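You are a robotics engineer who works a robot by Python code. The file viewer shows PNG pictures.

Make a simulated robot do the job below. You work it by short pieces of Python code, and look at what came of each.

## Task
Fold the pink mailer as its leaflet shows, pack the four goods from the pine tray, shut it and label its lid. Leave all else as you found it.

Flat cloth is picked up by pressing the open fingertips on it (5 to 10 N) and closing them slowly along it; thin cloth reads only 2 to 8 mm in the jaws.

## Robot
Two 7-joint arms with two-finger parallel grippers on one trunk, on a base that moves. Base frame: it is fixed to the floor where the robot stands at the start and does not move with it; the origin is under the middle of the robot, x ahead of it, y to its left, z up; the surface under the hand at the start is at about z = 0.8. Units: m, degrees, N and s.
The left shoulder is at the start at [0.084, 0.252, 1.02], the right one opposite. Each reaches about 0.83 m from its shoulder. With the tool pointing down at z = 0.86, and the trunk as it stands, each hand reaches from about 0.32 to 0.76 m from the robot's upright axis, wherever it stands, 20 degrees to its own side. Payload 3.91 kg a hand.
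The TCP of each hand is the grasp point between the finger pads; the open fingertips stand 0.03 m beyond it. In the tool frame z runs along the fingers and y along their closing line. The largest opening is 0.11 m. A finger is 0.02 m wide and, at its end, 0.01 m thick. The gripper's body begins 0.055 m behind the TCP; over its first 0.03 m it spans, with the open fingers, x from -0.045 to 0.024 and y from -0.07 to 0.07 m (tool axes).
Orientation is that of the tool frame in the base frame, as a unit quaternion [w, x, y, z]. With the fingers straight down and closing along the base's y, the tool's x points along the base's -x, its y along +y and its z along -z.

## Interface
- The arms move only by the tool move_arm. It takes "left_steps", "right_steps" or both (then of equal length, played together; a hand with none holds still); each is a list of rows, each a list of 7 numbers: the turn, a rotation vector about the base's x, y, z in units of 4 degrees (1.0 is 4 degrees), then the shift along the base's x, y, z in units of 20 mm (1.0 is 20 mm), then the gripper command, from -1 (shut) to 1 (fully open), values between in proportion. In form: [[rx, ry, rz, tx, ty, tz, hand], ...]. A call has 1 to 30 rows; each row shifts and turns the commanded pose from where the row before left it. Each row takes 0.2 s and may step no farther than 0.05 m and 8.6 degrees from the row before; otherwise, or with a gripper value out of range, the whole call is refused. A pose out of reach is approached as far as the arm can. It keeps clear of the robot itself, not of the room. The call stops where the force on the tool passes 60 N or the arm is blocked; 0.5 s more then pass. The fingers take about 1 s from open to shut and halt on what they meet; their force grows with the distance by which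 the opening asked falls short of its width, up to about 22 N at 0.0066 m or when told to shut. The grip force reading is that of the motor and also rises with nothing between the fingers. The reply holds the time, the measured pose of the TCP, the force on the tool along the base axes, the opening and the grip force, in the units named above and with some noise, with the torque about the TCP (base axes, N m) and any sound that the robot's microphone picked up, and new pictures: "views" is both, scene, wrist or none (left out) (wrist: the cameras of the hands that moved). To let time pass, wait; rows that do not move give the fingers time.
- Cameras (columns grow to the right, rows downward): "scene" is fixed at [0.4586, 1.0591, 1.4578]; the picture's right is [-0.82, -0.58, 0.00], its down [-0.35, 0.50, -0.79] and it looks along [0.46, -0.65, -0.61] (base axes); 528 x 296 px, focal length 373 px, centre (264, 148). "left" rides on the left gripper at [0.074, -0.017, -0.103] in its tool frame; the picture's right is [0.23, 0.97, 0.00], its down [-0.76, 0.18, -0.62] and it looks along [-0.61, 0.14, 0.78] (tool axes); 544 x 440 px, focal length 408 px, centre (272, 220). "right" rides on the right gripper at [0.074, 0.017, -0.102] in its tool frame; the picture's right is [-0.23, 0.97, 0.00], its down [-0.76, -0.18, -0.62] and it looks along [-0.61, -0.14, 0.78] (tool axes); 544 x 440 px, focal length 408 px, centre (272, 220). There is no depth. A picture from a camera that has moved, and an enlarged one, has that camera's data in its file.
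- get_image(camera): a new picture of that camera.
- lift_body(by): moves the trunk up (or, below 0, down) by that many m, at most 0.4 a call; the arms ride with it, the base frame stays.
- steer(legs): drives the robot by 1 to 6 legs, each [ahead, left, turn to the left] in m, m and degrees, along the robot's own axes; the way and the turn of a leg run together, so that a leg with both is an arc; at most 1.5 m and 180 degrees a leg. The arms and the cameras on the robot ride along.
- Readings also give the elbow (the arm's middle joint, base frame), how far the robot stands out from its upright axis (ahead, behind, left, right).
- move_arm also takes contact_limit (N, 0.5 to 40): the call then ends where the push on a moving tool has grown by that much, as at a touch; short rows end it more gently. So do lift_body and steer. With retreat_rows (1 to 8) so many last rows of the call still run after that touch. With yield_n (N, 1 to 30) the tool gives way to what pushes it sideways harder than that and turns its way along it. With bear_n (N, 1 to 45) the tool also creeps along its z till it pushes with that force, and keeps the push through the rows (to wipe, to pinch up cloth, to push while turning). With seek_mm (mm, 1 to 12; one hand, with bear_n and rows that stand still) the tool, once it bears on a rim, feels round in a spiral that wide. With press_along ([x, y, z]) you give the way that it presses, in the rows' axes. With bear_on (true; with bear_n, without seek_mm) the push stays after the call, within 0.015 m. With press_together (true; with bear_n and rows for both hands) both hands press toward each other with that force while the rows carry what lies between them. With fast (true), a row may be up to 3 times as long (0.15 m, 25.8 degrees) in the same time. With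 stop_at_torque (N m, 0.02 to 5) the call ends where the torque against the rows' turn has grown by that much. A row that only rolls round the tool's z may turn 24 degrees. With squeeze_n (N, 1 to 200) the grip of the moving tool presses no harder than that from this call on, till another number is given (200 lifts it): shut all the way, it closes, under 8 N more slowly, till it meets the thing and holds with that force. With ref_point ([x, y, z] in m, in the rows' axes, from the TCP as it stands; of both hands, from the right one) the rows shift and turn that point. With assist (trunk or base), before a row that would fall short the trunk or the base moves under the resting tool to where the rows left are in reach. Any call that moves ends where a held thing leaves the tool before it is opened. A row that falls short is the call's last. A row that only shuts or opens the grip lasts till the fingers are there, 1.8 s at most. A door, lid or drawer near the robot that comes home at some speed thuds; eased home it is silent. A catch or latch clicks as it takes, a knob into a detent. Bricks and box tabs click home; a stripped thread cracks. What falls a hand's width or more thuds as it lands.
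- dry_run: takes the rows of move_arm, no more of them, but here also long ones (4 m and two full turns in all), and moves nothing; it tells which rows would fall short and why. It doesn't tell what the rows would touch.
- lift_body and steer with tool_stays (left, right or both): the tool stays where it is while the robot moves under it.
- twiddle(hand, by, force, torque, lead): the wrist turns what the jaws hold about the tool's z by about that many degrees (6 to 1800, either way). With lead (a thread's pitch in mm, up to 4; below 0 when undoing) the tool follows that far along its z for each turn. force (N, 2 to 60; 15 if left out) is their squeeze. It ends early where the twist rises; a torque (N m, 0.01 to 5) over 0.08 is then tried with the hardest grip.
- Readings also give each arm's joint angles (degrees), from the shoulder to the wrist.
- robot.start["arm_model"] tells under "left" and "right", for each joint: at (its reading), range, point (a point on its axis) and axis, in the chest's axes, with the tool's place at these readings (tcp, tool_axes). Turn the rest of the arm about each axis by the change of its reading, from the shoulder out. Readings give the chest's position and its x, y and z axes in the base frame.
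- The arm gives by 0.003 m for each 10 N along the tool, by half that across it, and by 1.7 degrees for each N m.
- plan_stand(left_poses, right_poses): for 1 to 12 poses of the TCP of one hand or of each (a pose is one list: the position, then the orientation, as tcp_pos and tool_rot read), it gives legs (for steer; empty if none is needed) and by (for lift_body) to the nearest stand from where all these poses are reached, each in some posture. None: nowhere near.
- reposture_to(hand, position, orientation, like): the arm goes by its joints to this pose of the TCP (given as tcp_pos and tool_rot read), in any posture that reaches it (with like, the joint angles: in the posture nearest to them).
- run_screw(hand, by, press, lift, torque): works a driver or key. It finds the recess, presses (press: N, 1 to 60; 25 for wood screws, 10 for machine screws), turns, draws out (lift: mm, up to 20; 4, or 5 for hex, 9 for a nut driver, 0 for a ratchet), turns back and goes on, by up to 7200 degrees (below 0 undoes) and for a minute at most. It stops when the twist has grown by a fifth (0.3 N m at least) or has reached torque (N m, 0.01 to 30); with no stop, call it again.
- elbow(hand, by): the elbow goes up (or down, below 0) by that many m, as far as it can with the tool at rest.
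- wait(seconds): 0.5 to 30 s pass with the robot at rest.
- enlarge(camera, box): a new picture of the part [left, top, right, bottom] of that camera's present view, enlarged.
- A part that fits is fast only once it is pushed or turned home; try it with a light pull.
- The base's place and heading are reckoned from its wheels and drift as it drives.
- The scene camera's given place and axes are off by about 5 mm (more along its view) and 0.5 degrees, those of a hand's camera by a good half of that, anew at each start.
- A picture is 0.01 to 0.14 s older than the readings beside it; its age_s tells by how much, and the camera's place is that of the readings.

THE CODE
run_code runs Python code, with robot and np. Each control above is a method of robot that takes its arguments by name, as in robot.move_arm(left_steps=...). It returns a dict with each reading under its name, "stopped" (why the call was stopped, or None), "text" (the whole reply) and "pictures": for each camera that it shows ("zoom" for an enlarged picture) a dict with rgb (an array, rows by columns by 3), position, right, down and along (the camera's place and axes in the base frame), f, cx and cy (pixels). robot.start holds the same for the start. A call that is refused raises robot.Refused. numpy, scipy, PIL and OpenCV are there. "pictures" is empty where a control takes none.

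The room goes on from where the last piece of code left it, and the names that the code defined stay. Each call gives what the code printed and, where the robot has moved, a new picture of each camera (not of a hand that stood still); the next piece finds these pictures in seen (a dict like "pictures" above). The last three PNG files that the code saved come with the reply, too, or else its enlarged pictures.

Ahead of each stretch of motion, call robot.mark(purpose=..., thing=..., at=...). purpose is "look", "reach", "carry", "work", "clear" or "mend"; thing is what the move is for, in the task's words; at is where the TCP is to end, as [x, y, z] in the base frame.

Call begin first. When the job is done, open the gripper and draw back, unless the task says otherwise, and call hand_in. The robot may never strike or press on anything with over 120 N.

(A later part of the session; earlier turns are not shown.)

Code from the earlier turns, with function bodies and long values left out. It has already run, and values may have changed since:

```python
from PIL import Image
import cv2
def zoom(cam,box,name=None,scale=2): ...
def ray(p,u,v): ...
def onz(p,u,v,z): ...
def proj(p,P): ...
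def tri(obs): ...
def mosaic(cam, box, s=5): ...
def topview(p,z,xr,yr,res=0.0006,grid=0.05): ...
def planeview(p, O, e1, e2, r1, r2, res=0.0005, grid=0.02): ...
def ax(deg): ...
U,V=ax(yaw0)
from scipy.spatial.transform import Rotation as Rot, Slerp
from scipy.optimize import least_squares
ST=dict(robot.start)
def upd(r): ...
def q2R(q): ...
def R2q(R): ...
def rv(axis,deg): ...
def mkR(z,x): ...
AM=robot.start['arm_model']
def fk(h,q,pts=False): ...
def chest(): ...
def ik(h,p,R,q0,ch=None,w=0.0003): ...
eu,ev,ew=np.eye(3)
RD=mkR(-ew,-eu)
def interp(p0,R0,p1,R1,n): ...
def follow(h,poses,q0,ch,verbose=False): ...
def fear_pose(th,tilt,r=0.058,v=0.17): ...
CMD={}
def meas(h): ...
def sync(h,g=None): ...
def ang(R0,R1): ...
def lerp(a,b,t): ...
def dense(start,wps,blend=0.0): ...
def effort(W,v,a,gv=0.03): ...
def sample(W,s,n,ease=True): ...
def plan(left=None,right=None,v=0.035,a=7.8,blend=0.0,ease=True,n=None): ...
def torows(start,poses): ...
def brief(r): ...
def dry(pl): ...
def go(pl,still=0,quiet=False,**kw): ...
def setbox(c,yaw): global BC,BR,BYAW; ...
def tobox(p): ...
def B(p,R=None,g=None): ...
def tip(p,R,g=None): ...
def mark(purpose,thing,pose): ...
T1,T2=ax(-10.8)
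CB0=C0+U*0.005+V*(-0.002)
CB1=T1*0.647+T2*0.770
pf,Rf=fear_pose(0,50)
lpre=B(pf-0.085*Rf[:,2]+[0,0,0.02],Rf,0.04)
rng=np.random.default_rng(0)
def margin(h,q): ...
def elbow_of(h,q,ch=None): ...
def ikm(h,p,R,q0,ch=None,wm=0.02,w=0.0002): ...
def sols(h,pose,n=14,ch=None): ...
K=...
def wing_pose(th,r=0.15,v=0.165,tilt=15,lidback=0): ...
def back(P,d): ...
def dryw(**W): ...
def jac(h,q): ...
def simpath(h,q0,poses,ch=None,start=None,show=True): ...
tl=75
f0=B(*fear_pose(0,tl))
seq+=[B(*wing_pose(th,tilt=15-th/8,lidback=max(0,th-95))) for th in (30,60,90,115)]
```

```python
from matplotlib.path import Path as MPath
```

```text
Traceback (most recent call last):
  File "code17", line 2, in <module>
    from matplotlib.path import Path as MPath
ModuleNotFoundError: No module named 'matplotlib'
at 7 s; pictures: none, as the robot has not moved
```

```python
HA,HB,TH=0.0765,0.1185,0.003
def mir(P): return [(u,-v) for u,v in P]
mm=lambda L:[(a/1000,b/1000) for a,b in L]
ear=mm([(80,115),(80,183),(84,187),(135,187),(148,162),(151,115)])
wing=mm([(154,107.5),(159,126),(168,140),(182,153),(200,165),(219,174.5),(272,174.5),(295,107.5)])
PAN={ # name: parent, hinge point (u,v), axis, polygon
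'base':(None,None,None,mm([(-76.5,-118.5),(76.5,-118.5),(76.5,118.5),(-76.5,118.5)])),
'front':('base',(-HA,0),ev,mm([(-76.5,-115),(-153.5,-115),(-153.5,115),(-76.5,115)])),
'back':('base',(HA,0),-ev,mm([(76.5,-115),(152.5,-115),(152.5,115),(76.5,115)])),
'lid':('back',(0.1525,0),-ev,mm([(152.5,-107.5),(301.5,-107.5),(301.5,107.5),(152.5,107.5)])),
'tuck':('lid',(0.3015,0),-ev,mm([(301.5,-102),(352,-102),(366,-96),(372,-82),(372,82),(366,96),(352,102),(301.5,102)]))}
for s,n in((1,'L'),(-1,'R')):
    f=(lambda P:P) if s>0 else mir
    PAN['bear'+n]=('back',(0,s*0.115),s*eu,f(ear))
    PAN['fear'+n]=('front',(0,s*0.115),s*eu,f([(-u,v) for u,v in ear]))
    PAN['wing'+n]=('lid',(0,s*0.1075),s*eu,f(wing))
    PAN['side'+n]=('base',(0,s*HB),s*eu,f(mm([(-77.5,118.5),(77.5,118.5),(77.5,195.5),(-77.5,195.5)])))
    PAN['spine'+n]=('side'+n,(0,s*0.1955),s*eu,f(mm([(-73,195.5),(73,195.5),(73,202),(-73,202)])))
    PAN['inner'+n]=('spine'+n,(0,s*0.202),s*eu,f(mm([(-73,202),(73,202),(71,277),(55,277),(53,280),(27,280),(25,277),(-25,277),(-27,280),(-53,280),(-55,277),(-71,277)])))
def frames(A):
    F={'base':(np.eye(3),np.array([0,0,TH/2]))}
    for k,(par,hp,axis,poly) in PAN.items():
        if par is None: continue
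        R,t=F[par];Ri=rv(axis,A.get(k,0));p=np.array([hp[0],hp[1],0])
        F[k]=(R@Ri,t+R@(p-Ri@p))
    return F
def ppt(A,k,u,v,n=0):
    R,t=frames(A)[k];return R@np.array([u,v,n])+t
def polydist(Q,poly):
    poly=np.array(poly);a=poly;b=np.roll(poly,-1,0);d=b-a;q=Q[:,None,:2]-a[None]
    t=np.clip((q*d).sum(-1)/(d*d).sum(-1),0,1);e=np.linalg.norm(q-t[...,None]*d,axis=-1).min(1)
    y=Q[:,None,1];x=Q[:,None,0]
    cr=((a[:,1]>y)!=(b[:,1]>y))&(x<a[:,0]+d[:,0]*(y-a[:,1])/np.where(d[:,1]==0,1e-12,d[:,1]))
    e[cr.sum(1)%2==1]=0
    return np.hypot(e,Q[:,2])-TH/2
def boxpts(x,y,z,st):
    g=[np.linspace(a,b,max(2,int(np.ceil((b-a)/st))+1)) for a,b in(x,y,z)]
    P=np.stack(np.meshgrid(*g,indexing='ij'),-1).reshape(-1,3)
    m=np.zeros(len(P),bool)
    for i,(a,b) in enumerate((x,y,z)): m|=np.isclose(P[:,i],a)|np.isclose(P[:,i],b)
    return P[m]
def cyl(r,z0,z1,st=0.008):
    return np.array([(r*np.cos(t),r*np.sin(t),z) for z in np.linspace(z0,z1,int((z1-z0)/st)+2) for t in np.linspace(0,2*np.pi,int(2*np.pi*r/st),endpoint=False)])
_body=np.r_[boxpts((-0.024,0.024),(-0.07,0.07),(-0.10,-0.055),0.006),boxpts((-0.045,-0.02),(-0.02,0.02),(-0.11,-0.07),0.006)]
_f=np.r_[boxpts((-0.01,0.01),(0,0.01),(0.008,0.03),0.003),boxpts((-0.012,0.012),(0,0.016),(-0.055,0.008),0.004)]
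_sph=np.array([(np.sin(a)*np.cos(b),np.sin(a)*np.sin(b),np.cos(a)) for a in np.linspace(0,np.pi,16) for b in np.linspace(0,2*np.pi,max(1,int(30*np.sin(a))),endpoint=False)])
def handpts(h,p,R,g,elb=None):
    cy=-0.017 if h=='left' else 0.017
    parts={'f+':_f+[0,g/2,0],'f-':_f*[1,-1,1]-[0,g/2,0],'body':_body,'wrist':np.r_[cyl(0.04,-0.16,-0.10),_sph*0.055+[0,0,-0.19]],
           'cam':np.r_[boxpts((0.06,0.10),(cy-0.02,cy+0.02),(-0.135,-0.093),0.007),boxpts((0.035,0.07),(cy-0.01,cy+0.01),(-0.14,-0.115),0.007)]}
    out={k:P@R.T+p for k,P in parts.items()}
    if elb is not None:
        w=p-0.19*R[:,2];d=elb-w;d/=np.linalg.norm(d)
        Rz=mkR(d,np.cross(d,[0.3,0.2,0.9]))
        out['arm']=np.r_[cyl(0.066,0.05,0.14),cyl(0.05,0.14,0.33,0.015)]@Rz.T+w
    return out
TABLE=dict(front=0.437,left=0.892,z=0.80)
def clear(h,P,A,q=None,lim=0.012,skip=()):
    parts=handpts(h,P[0],P[1],P[2] or 0,None if q is None else elbow_of(h,q));F=frames(A);res=[]
    for pn,W in parts.items():
        Q=(W-BC)@BR
        for k,(R,t) in F.items():
            if k in skip: continue
            L=(Q-t)@R;m=np.abs(L[:,2])<lim+0.003
            if m.any():
                d=polydist(L[m],PAN[k][3]).min()
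                if d<lim: res.append('%s/%s %.0f'%(pn,k,d*1000))
        dd=np.stack([TABLE['front']-W@T1,W@T2-TABLE['left'],W[:,2]-TABLE['z']],1)
        d=np.where(dd.max(1)>0,np.linalg.norm(np.maximum(dd,0),axis=1),dd.max(1)).min()
        if d<lim: res.append('%s/TABLE %.0f'%(pn,d*1000))
    return res
def check(h,seq,q0=None,lim=0.012):
    out,_=simpath(h,ST[h+'_joint angles'] if q0 is None else q0,[s[0] for s in seq],show=False)
    g=CMD[h][2]
    for (P,A),(q,er) in zip(seq,out):
        g=g if P[2] is None else P[2]
        print(np.round(tobox(P[0]),3),np.round(q).astype(int).tolist(),'ERR %.3f'%er if er>0.003 else '',', '.join(clear(h,(P[0],P[1],g),A,q,lim)))
    return out[-1][0]
def wallpoke(s,th,r,v,tilt,into=5,side=1):
    # s=+1 back wall, -1 front wall; side=+1 left hand. tilt>0: tool points away from the hinge
    t=np.radians(th);er=np.array([s*np.cos(t),0,np.sin(t)]);en=np.array([-s*np.sin(t),0,np.cos(t)])
    off=TH/2+0.01*(abs(np.cos(t))+abs(np.sin(t)))
    z=er*np.sin(np.radians(tilt))-side*ev*np.cos(np.radians(tilt))+en*np.tan(np.radians(into))
    R=mkR(z,ew)
    return tip(np.array([s*HA,side*v,TH/2])+r*er-off*en,R,0.0)
CB1=T1*0.617+T2*0.770;CB1[2]=0.80;setbox(CB1,-10.8)
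Rup=mkR([0.25,-0.95,-0.15],ew)
seq=[(tip([0.155,0.25,0.06],Rup,0.0),{}),(tip([0.185,0.195,-0.018],mkR([0.22,-1,0.03],ew),0),{})]
for th in (-4,0,15,30,50,70,90,110):
    seq.append((wallpoke(1,th,0.115,np.interp(th,[12,35],[0.131,0.115]),np.interp(th,[0,90],[13,-10]),np.interp(th,[0,60],[2,5])),{'back':max(th,0)}))
A={'back':90}
seq+=[(wallpoke(1,85,0.115,0.20,-10),A),(tip([-0.05,0.22,0.10],mkR([0.1,-1,-0.2],ew),0),A),(tip([-0.17,0.2,0.03],mkR([0.4,-1,-0.1],ew),0),A),(tip([-0.16,0.185,-0.018],mkR([0.45,-1,0.0],ew),0),A)]
for th in (-6,0,15,30,50,70,90,110):
    seq.append((wallpoke(-1,th,0.056,np.interp(th,[25,50],[0.131,0.116]),np.interp(th,[0,90],[-25,-25]),np.interp(th,[0,60],[2,8])),{'back':90,'front':max(th,0)}))
check('left',seq)
```

```text
[0.147 0.279 0.065] [100, 58, -72, 67, 163, -66, 85]  
[ 0.179  0.224 -0.019] [90, 38, -62, 44, 164, -76, 73]  
[ 0.184  0.16  -0.019] [89, 36, -63, 52, 163, -65, 74]  f+/wingL 7, f+/TABLE 7, f-/wingL 7, f-/TABLE 9, body/bearL 10, arm/innerL 9
[ 0.185  0.16  -0.011] [89, 36, -63, 53, 163, -65, 74]  f+/wingL -1, f+/TABLE 6, f-/wingL -1, f-/TABLE 9, body/bearL 10, arm/innerL 10
[0.187 0.158 0.015] [92, 34, -62, 47, 164, -73, 76]  f+/wingL -1, f+/TABLE 9, f-/wingL 2, f-/TABLE 10, arm/innerL 11
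[0.182 0.148 0.043] [95, 32, -63, 47, 164, -77, 79]  f+/lid 10, f+/wingL -1, f-/wingL 5, body/bearL 9
[0.164 0.145 0.078] [99, 35, -65, 53, 162, -80, 84]  f+/lid 7, f+/wingL -1, f-/lid 11, f-/wingL 8
[0.133 0.145 0.106] [102, 42, -67, 66, 159, -76, 90]  f+/lid 7, f+/wingL -1, f-/lid 11, f-/wingL 9
[0.091 0.144 0.122] [104, 52, -69, 83, 155, -67, 97]  f+/lid 5, f+/wingL -1, f-/lid 11, f-/wingL 10
[0.051 0.144 0.12 ] [101, 60, -69, 97, 154, -57, 99]  f+/lid 8, f+/wingL -1, f-/wingL 10
[0.102 0.229 0.12 ] [104, 54, -68, 71, 157, -82, 92]  
[-0.053  0.249  0.106] [47, 86, -23, 114, 164, -57, 88]  
[-0.181  0.228  0.033] [-21, 48, 33, 137, 139, -51, 91]  
[-0.172  0.212 -0.018] [-13, 43, 18, 130, 138, -50, 81]  
[-0.143  0.158 -0.019] [-1, 42, 3, 130, 134, -42, 82]  f+/fearL 7, f+/TABLE 4, f-/fearL 7, f-/TABLE 8
[-0.145  0.158 -0.011] [-2, 45, 4, 132, 132, -39, 85]  f+/front 11, f+/fearL -1, f+/TABLE 4, f-/fearL -1, f-/TABLE 9
[-0.147  0.158  0.004] [-5, 52, 7, 137, 130, -33, 92]  f+/front 11, f+/fearL 2, f+/TABLE 5, f-/fearL -1, f-/TABLE 9
[-0.145  0.155  0.02 ] [-6, 61, 9, 141, 127, -26, 100]  f+/front 11, f+/fearL 5, f+/TABLE 7, f-/front 12, f-/fearL -1, f-/TABLE 10
[-0.135  0.143  0.042] [1, 76, 5, 143, 127, -19, 109] ERR 0.008 f+/front 7, f+/fearL 7, f-/front 1, f-/fearL -1
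[-0.117  0.143  0.06 ] [23, 84, -9, 143, 123, -22, 122]  f+/front 9, f+/fearL 9, f-/front -0, f-/fearL -1
[-0.092  0.143  0.07 ] [47, 73, -20, 135, 116, -45, 132]  f+/front 9, f+/fearL 10, f-/front -1, f-/fearL -1
[-0.07   0.143  0.072] [59, 63, -25, 126, 119, -61, 127]  f+/front 11, f+/fearL 10, f-/front 3, f-/fearL -1
at 7 s; pictures: none, as the robot has not moved
```

```python
CB1=T1*0.627+T2*0.770;CB1[2]=0.80;setbox(CB1,-10.8)
lpre=tip([0.15,0.25,0.06],Rup,0.0)
def bwp(th): return wallpoke(1,th,0.113,np.interp(th,[12,35],[0.131,0.115]),np.interp(th,[0,90],[13,-10]),np.interp(th,[0,60],[2,5]))
def fwp(th): return wallpoke(-1,th,0.056,np.interp(th,[25,50],[0.131,0.116]),np.interp(th,[0,30,90],[-20,-15,-25]),np.interp(th,[0,60],[2,6]))
seq=[lpre,tip([0.185,0.195,-0.018],mkR([0.22,-1,0.03],ew),0)]+[bwp(t) for t in(-4,30,60,90,110)]
seq+=[wallpoke(1,85,0.113,0.20,-10),tip([-0.05,0.22,0.10],mkR([0.1,-1,-0.2],ew),0),tip([-0.17,0.2,0.03],mkR([0.3,-1,-0.1],ew),0),tip([-0.16,0.185,-0.018],mkR([0.36,-1,0.0],ew),0)]
seq+=[fwp(t) for t in(-6,30,60,90,110)]
seq+=[tip([-0.09,0.16,0.045],mkR([0,-0.82,-0.57],ew)),tip([0.09,0.16,0.045],mkR([0,-0.82,-0.57],ew)),tip([0,0.27,-0.01],rv(eu,-50)@RD),tip([0,0.115,0.02],RD)]
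dryw(left=seq)
```

```text
every row is in reach
at 7 s; pictures: scene
```

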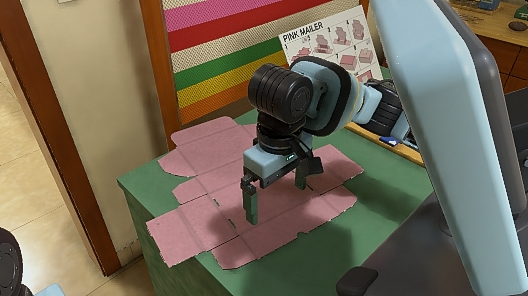

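```python
RH=rv(ev,-22)@RD
setbox(CB0,-21.9)
rpre=tip([-0.018,-0.03,0.04],RH);rdown=tip([-0.008,-0.03,0.012],RH)
setbox(CB1,-10.8)
pl=plan(left=[lpre],right=[rpre,rdown],blend=0.03)
dry(pl)
mark('reach','pink mailer',rdown)
r=go(pl,still=2)
```

```text
dry 18 rows (every 1): every row is in reach
t=11.1 stopped=None
 l p=[0.1436 0.2796 0.0631] F=[0.2 0.1 1.7] T=[-0.03 -0.01  0.  ] open=0.0003 grip=17.1 q=[102, 57, -75, 66, 165, -66, 84]
 r p=[ 0.0837 -0.1366  0.04  ] F=[ 0.1 -0.1 -1.3] T=[ 0.   -0.02  0.  ] open=0.1100 grip=0.0 q=[129, 26, -96, 101, 71, -84, 88]
 left joints allow a turn about the tool's z of: [280.0, -80.0] | right joints allow a turn about the tool's z of: [100.0, -260.0]
  err left [ 1.3  0.7 -1.4] 0.4
  err right [ 0.4 -0.3  0.2] 0.2
at 11 s; pictures: scene, right, left
```

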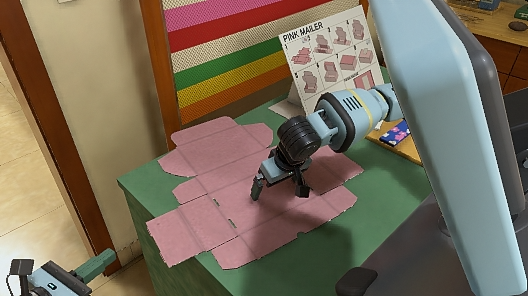

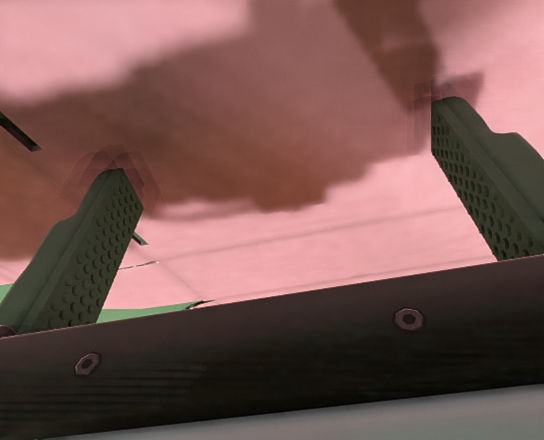

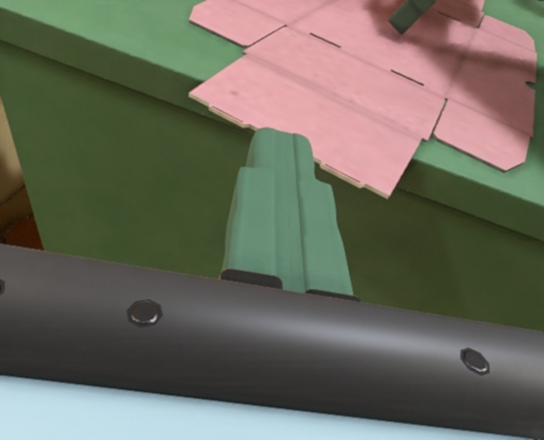

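```python
setbox(CB1,-10.8)
rend=tip([-0.008,-0.03,0.012],RH)
mark('work','pink mailer',rend)
r=go({'right':[CMD['right']]*5},bear_n=8,press_along=[0,0,-1],bear_on=True)
p,R=meas('right');print('tip low z',(p+0.03*R[:,2]+0.01*R[:,0])[2])
if abs(r['right_force'][2])>4:
    rend=(np.r_[rend[0][:2],p[2]],rend[1],0.11)
    pl=plan(right=[rend],v=0.016)
    r=go(pl,still=1,bear_n=8,press_along=[0,0,-1],bear_on=True)
```

```text
t=12.3 stopped=None
 l p=[0.1422 0.2809 0.0642] F=[-0.5 -0.4  0.2] T=[-0.02 -0.   -0.03] open=0.0003 grip=17.2 q=[102, 57, -75, 66, 165, -66, 84]
 r p=[ 0.084  -0.1361  0.0335] F=[-0.5 -0.6  8.1] T=[-0.05  0.02 -0.04] open=0.1100 grip=0.1 q=[129, 26, -97, 102, 70, -84, 89]
 right joints allow a turn about the tool's z of: [100.0, -260.0]
  err right [ 0.8  0.1 -6.3] 0.4
tip low z 0.8019544140666024
t=14.9 stopped=None
 l p=[0.1424 0.2808 0.0641] F=[ 0.1 -0.5 -0.8] T=[ 0.03 -0.    0.01] open=0.0003 grip=17.5 q=[102, 57, -75, 66, 165, -66, 84]
 r p=[-0.0186 -0.0292  0.0345] F=[ 1.6 -1.3  7. ] T=[-0.15 -0.08 -0.13] open=0.1099 grip=0.1 q=[128, 13, -94, 112, 69, -89, 100]
 right joints allow a turn about the tool's z of: [90.0, -270.0]
  err right [0.7 0.7 1. ] 0.3
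at 15 s; pictures: scene, right
```

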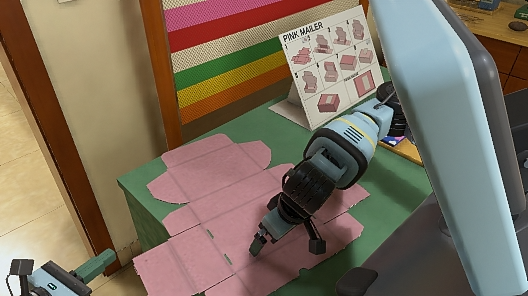

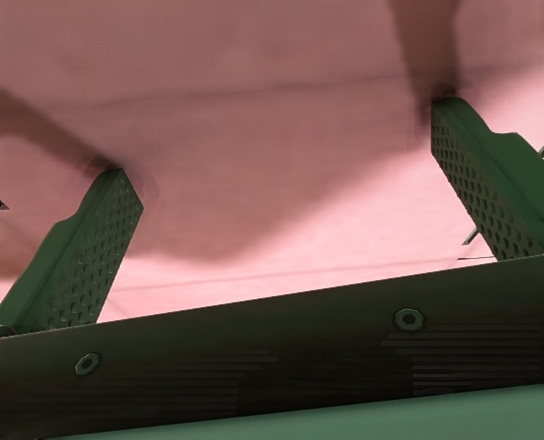

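```python
def overlay(p,A,scale=1,col=(0,255,255),hands=(),im=None):
    if im is None:
        im=p['rgb'].copy()
        if scale!=1: im=cv2.resize(im,None,fx=scale,fy=scale,interpolation=cv2.INTER_CUBIC)
    F=frames(A)
    for k,(R,t) in F.items():
        P=np.array([BC+BR@(R@np.array([u,v,0])+t) for u,v in PAN[k][3]])
        if ((P-p['position'])@np.array(p['along'])).min()<0.02: continue
        uv=proj(p,P)*scale-0.5
        cv2.polylines(im,[(uv*16).round().astype(np.int32)],True,col,1,cv2.LINE_AA,4)
    return im
def save(im,name): Image.fromarray(im).save(name)
# scene camera in the arm's frame: shift found from the wrist view
SOFF=np.r_[(U*0.005+V*(-0.002))[:2],0.003]
def sc(p):
    p=dict(p);p['position']=np.array(p['position'])+SOFF;return p
S2=sc(mosaic('scene',[110,100,400,296],4))
L2=robot.get_image(camera='left')['pictures']['left']
save(planeview(S2,BC+[0,0,0.003],T1,T2,(-0.22,0.46),(-0.34,0.32),0.0006),'a.png')
save(overlay(L2,{},2),'b.png')
```

```text
at 15 s; pictures: a.png, b.png
```

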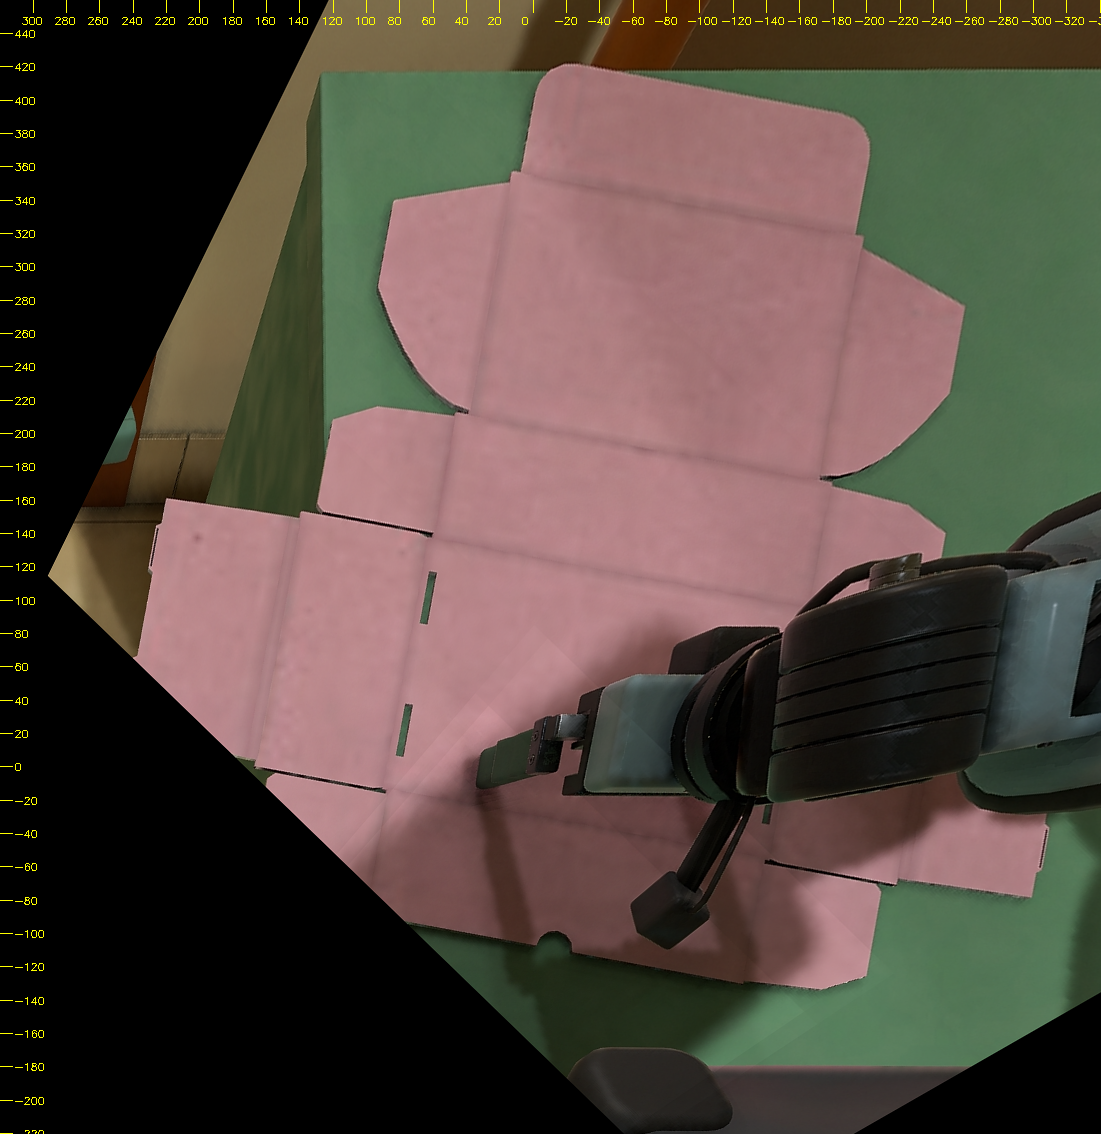

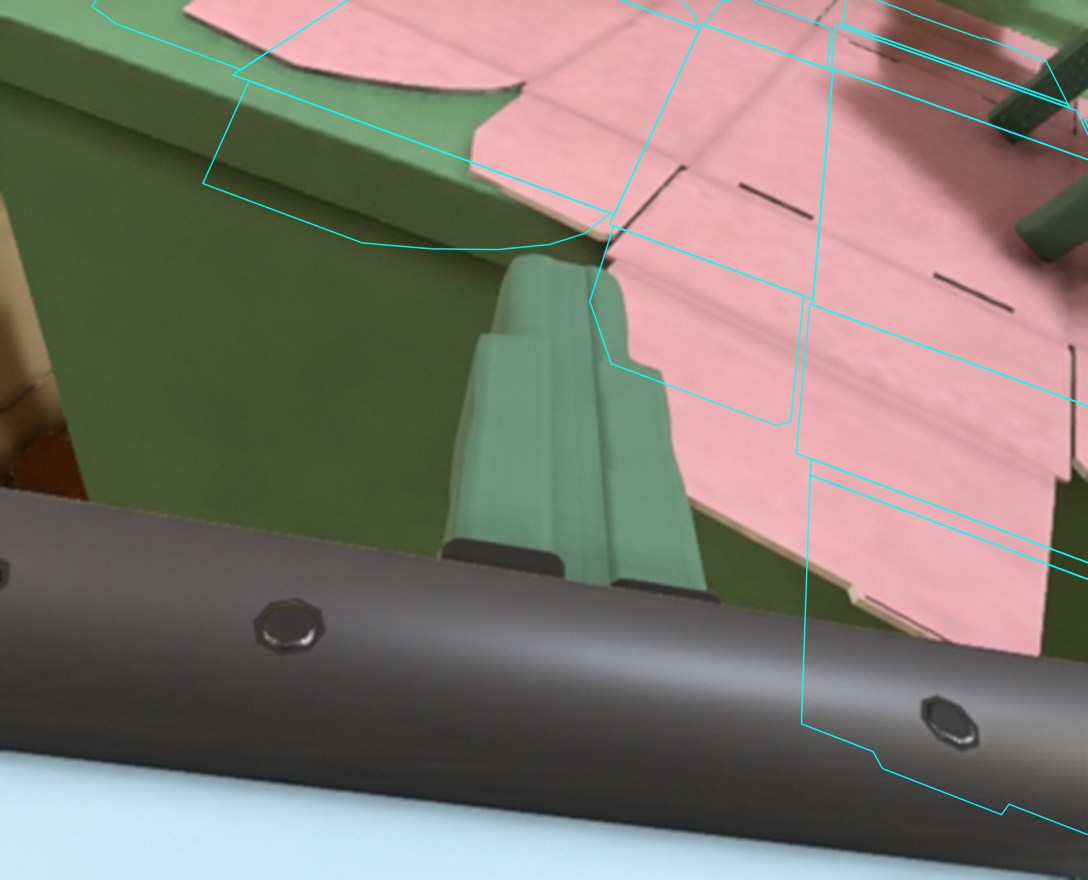

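```python
CBt=CB1+T2*0.006
setbox(CB1+T1*0.041-T2*0.039,-10.8-10.45)
p,R=meas('right')
RH=rv(ev,-20)@RD
r1=tip([-0.008,-0.03,0.009],RH,0.11)
mark('mend','pink mailer',r1)
go(plan(right=[(p+[0,0,0.012],R,0.11),(r1[0]+[0,0,0.007],r1[1],0.11),r1],v=0.02,blend=0.008),quiet=True)
r=go({'right':[CMD['right']]*4},bear_n=18,press_along=[0,0,-1],bear_on=True)
setbox(CBt,-10.8)
p,R=meas('right');rend=tip([-0.008,-0.03,0.012],RH);rend=(np.r_[rend[0][:2],p[2]],rend[1],0.11)
mark('work','pink mailer',rend)
r=go(plan(right=[rend],v=0.006),still=1,bear_n=18,press_along=[0,0,-1],bear_on=True)
S2=sc(mosaic('scene',[110,100,400,296],3))
save(planeview(S2,BC+[0,0,0.003],T1,T2,(-0.22,0.46),(-0.34,0.32),0.0006),'a.png')
L2=robot.get_image(camera='left')['pictures']['left'];save(overlay(L2,{},2),'b.png')
```

```text
t=17.3 stopped=None
 l p=[0.0412 0.3326 0.0644] F=[-0.3 -0.9 -0.8] T=[-0.01 -0.04  0.03] open=0.0003 grip=16.5 q=[102, 57, -75, 66, 165, -66, 84]
 r p=[-0.0186 -0.0329  0.0336] F=[ 0.5 -3.3 17.5] T=[-0.17 -0.02  0.02] open=0.1100 grip=0.1 q=[126, 17, -93, 107, 71, -91, 100]
 right joints allow a turn about the tool's z of: [80.0, -270.0]
  err right [-1.4 -2.5 -3.6] 0.6
t=19.9 stopped=None
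 l p=[0.1422 0.2743 0.0645] F=[-0.7 -0.5  0.3] T=[-0.02 -0.    0.01] open=0.0003 grip=17.0 q=[102, 57, -75, 66, 165, -66, 84]
 r p=[-0.0147 -0.0298  0.0341] F=[ 6.2 -5.8 18.9] T=[-0.14 -0.24 -0.13] open=0.1100 grip=0.1 q=[126, 12, -92, 109, 70, -91, 98]
 right joints allow a turn about the tool's z of: [90.0, -270.0]
  err right [ 3.6 -0.5  0.5] 1.1
at 20 s; pictures: scene, right, a.png, b.png
```

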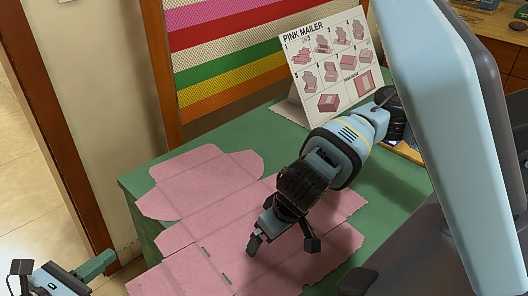

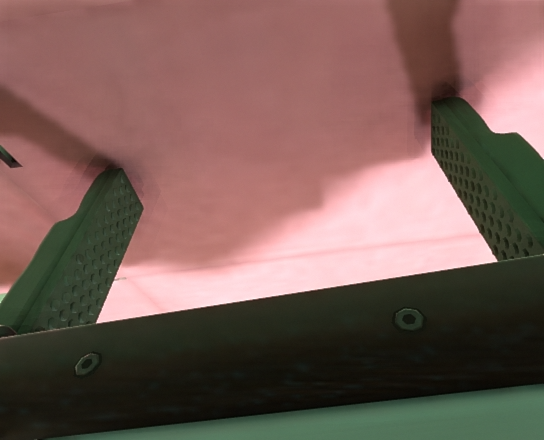

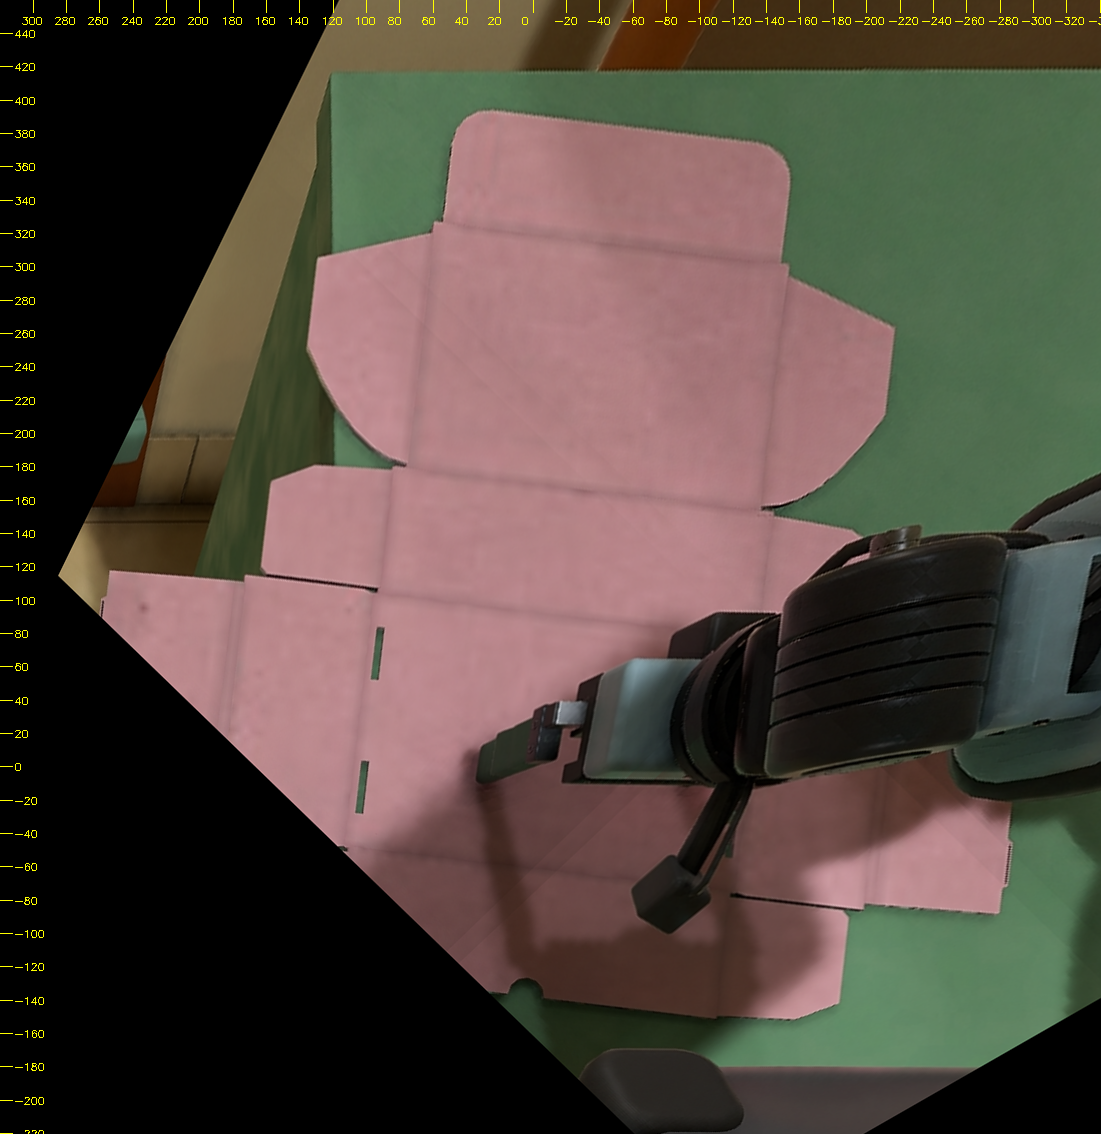

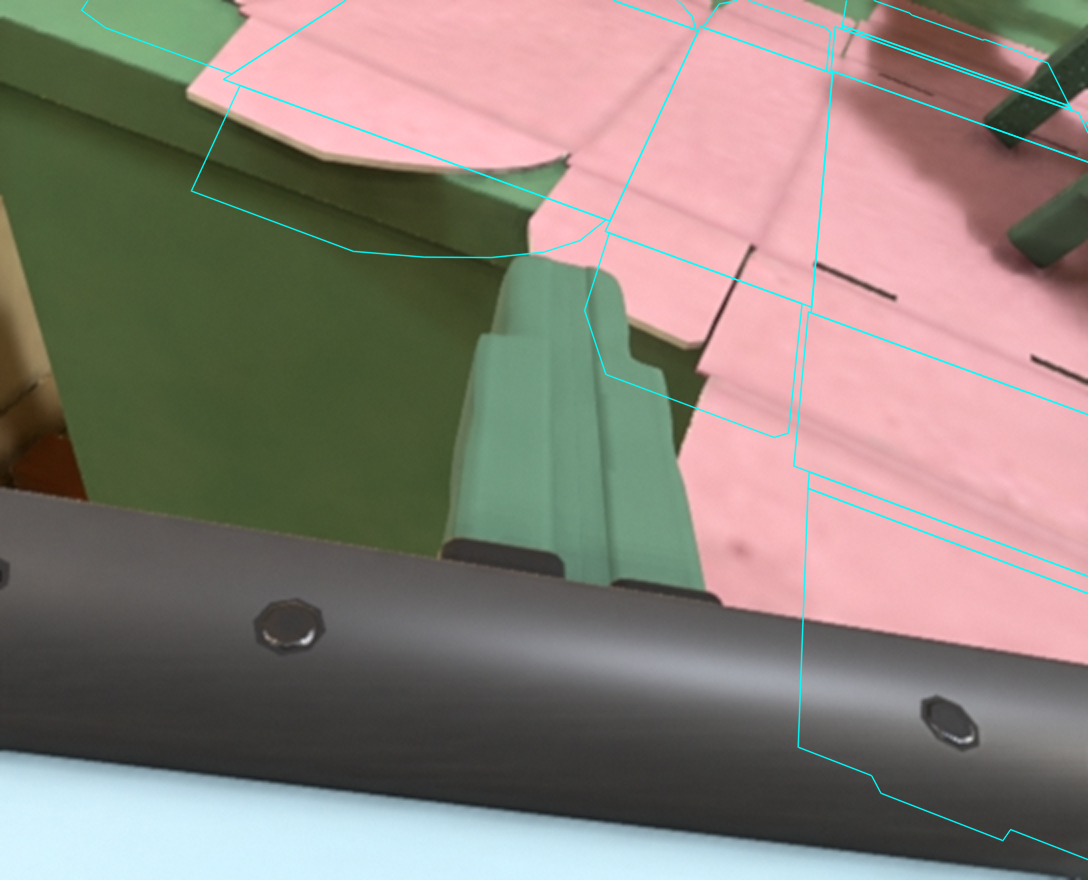

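```python
p,R=meas('right')
rend=(p+BR@np.array([-0.018,0.028,0]),rv(ew,15)@BR@RH,0.11)
mark('work','pink mailer',rend)
r=go(plan(right=[rend],v=0.006,a=2),still=1,bear_n=14,press_along=[0,0,-1],bear_on=True)
S2=sc(mosaic('scene',[110,100,400,296],3))
save(planeview(S2,BC+[0,0,0.003],T1,T2,(-0.22,0.46),(-0.34,0.32),0.0006),'a.png')
L2=robot.get_image(camera='left')['pictures']['left'];save(overlay(L2,{},2),'b.png')
```

```text
t=22.3 stopped=None
 l p=[0.1422 0.2743 0.0645] F=[ 0.5  0.5 -0.4] T=[ 0.01 -0.02 -0.02] open=0.0003 grip=16.7 q=[102, 57, -75, 66, 165, -66, 84]
 r p=[-0.0337 -0.0022  0.0337] F=[ 2.4 -4.9 14.2] T=[-0.12 -0.11 -0.27] open=0.1100 grip=0.1 q=[125, 10, -91, 110, 71, -87, 86]
 right joints allow a turn about the tool's z of: [100.0, -260.0]
  err right [-1.1 -0.2 -0.4] 0.5
at 22 s; pictures: scene, right, a.png, b.png
```

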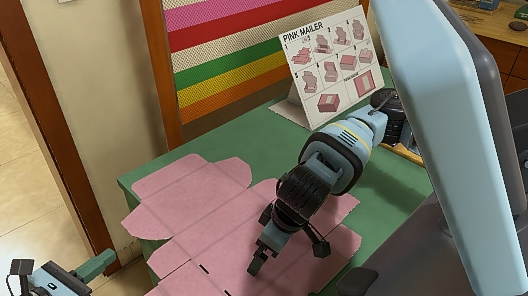

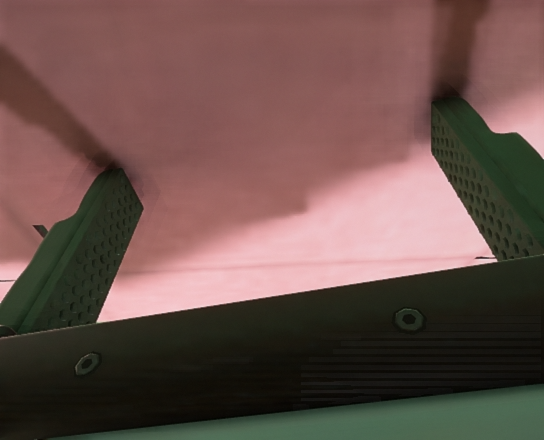

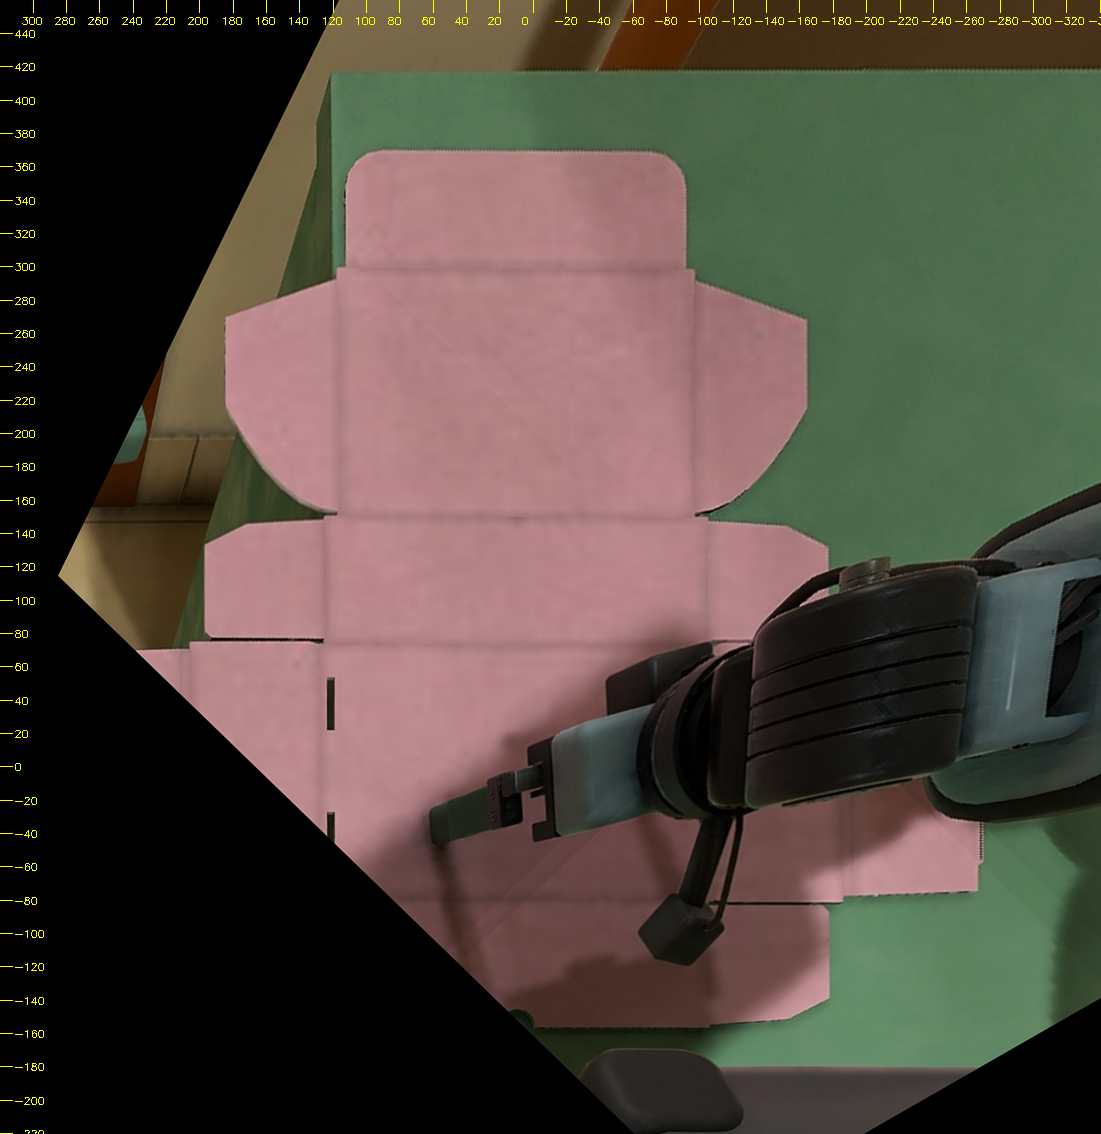

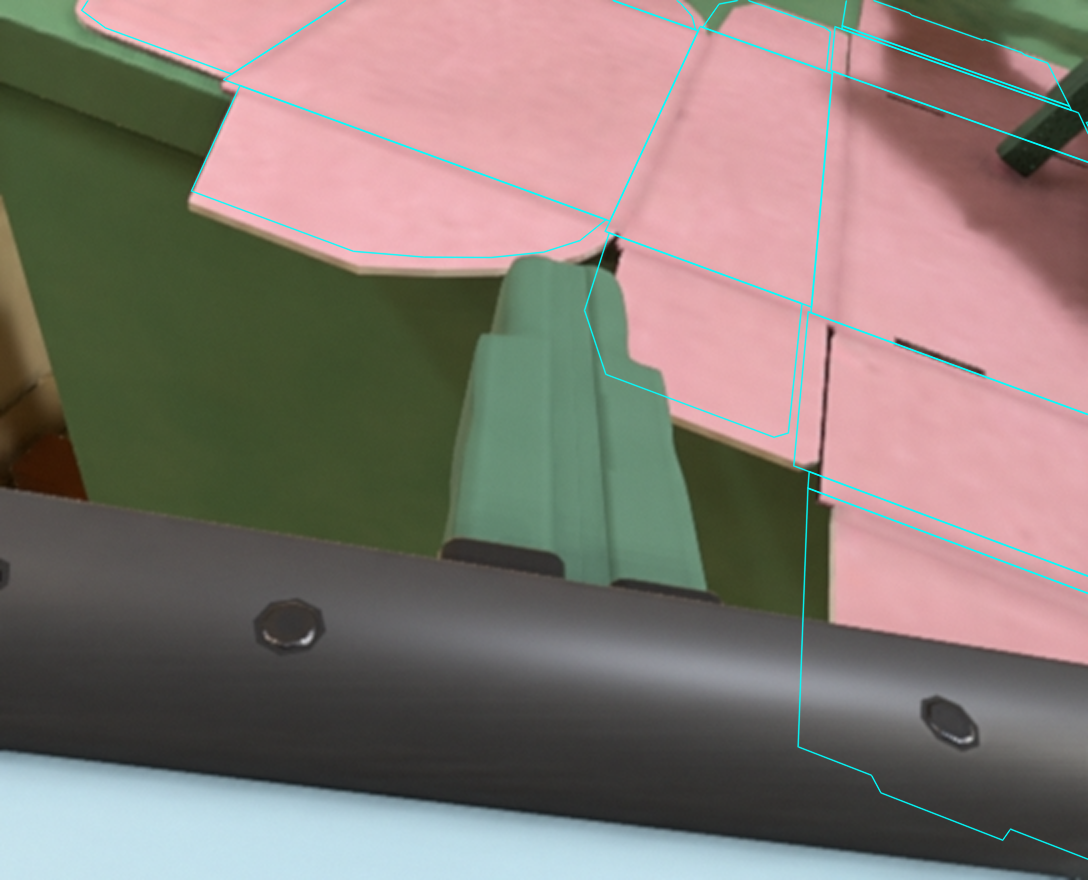

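```python
setbox(CBt-T1*0.004+T2*0.0085,-10.8);TABLE['left']=0.896
def bwp(th): return wallpoke(1,th,0.110,np.interp(th,[12,35],[0.122,0.113]),np.interp(th,[0,90],[13,-10]),np.interp(th,[0,60],[2,5]))
app=[tip([0.178,0.21,0.0],mkR([0.22,-1,0.0],ew),0),tip([0.183,0.175,-0.02],mkR([0.22,-1,0.03],ew),0),bwp(-5)]
check('left',[(P,{}) for P in app]+[(bwp(t),{'back':t}) for t in(0,20,40,60,90,110)])
pl=plan(left=app,v=0.025,blend=0.02);dry(pl)
mark('reach','back wall of the pink mailer',app[-1])
go(pl)
mark('work','back wall of the pink mailer',bwp(110))
r=go(plan(left=[bwp(t) for t in range(0,61,5)],v=0.015),still=2)
```

```text
[0.172 0.239 0.   ] [92, 41, -63, 44, 164, -78, 75]  
[ 0.177  0.204 -0.021] [90, 37, -63, 43, 164, -76, 73]  
[ 0.178  0.151 -0.021] [89, 36, -63, 52, 163, -65, 74]  f+/wingL 9, f+/TABLE 8, f-/wingL 9, f-/TABLE 10, body/bearL 1, arm/innerL 0
[ 0.18   0.151 -0.011] [89, 36, -63, 52, 164, -66, 74]  f+/lid 11, f+/bearL 11, f+/wingL -1, f+/TABLE 8, f-/wingL -1, f-/TABLE 10, body/bearL 2, arm/innerL 0
[0.181 0.149 0.023] [93, 33, -62, 45, 164, -76, 77]  f+/lid 10, f+/wingL -1, f-/lid 12, f-/wingL 3, body/bearL 6, arm/innerL 2
[0.171 0.143 0.058] [98, 33, -64, 46, 163, -81, 81]  f+/lid 5, f+/wingL -1, f-/lid 9, f-/wingL 6, body/bearL 8
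[0.148 0.143 0.089] [101, 38, -66, 56, 161, -81, 87]  f+/lid 5, f+/wingL -1, f-/lid 10, f-/wingL 9
[0.091 0.142 0.117] [103, 52, -68, 81, 155, -69, 96]  f+/lid 3, f+/wingL -1, f-/lid 10, f-/wingL 10
[0.053 0.142 0.116] [101, 60, -68, 95, 154, -59, 98]  f+/lid 6, f+/wingL -1, f-/lid 12, f-/wingL 10
dry 9 rows (every 1): every row is in reach
t=25.3 stopped=None
 l p=[ 0.1802  0.1523 -0.0216] F=[-0.6  1.6  0.5] T=[-0.01 -0.    0.02] open=0.0003 grip=17.4 q=[82, 31, -42, 51, 144, -70, 82]
 r p=[-0.0299 -0.0106  0.0336] F=[ 1.1 -3.6 14.4] T=[-0.08 -0.05 -0.28] open=0.1100 grip=0.1 q=[125, 10, -92, 110, 71, -87, 86]
 left joints allow a turn about the tool's z of: [260.0, -90.0]
  err left [ 2.2  0.7 -0.8] 0.2
t=27.9 stopped=None
 l p=[0.1493 0.1441 0.087 ] F=[ 1.5 -0.3 -3.1] T=[ 0.08 -0.07 -0.02] open=0.0003 grip=17.5 q=[91, 32, -40, 55, 140, -86, 95]
 r p=[-0.0306 -0.0106  0.0347] F=[-0.3 -2.6 12.9] T=[-0.22 -0.04 -0.07] open=0.1100 grip=0.1 q=[125, 10, -91, 110, 71, -87, 85]
 left joints allow a turn about the tool's z of: [270.0, -80.0]
  err left [ 2.   0.8 -1.9] 0.3
at 28 s; pictures: scene, left
```

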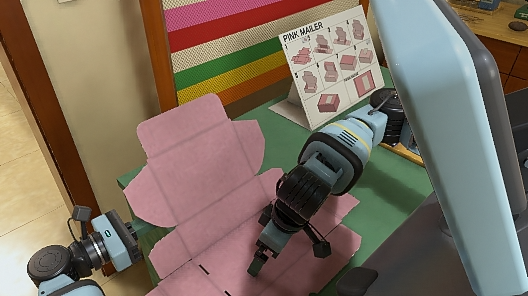

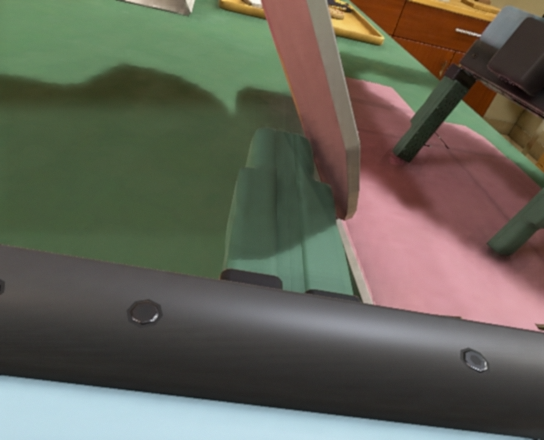

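```python
def look(A,box=(110,40,400,296),s=4,name='a.png',hand=None):
    global SS
    SS=sc(mosaic('scene',list(box),s));save(overlay(SS,A) if A is not None else SS['rgb'],name)
    if hand:
        for h,nm in zip(hand,('b.png','c.png')):
            p=robot.get_image(camera=h)['pictures'][h];globals()['W'+h[0].upper()]=p
            save(overlay(p,A,2) if A is not None else cv2.resize(p['rgb'],None,fx=2,fy=2,interpolation=cv2.INTER_CUBIC),nm)
look({'back':58},hand=['left'])
```

```text
at 28 s; pictures: a.png, b.png
```

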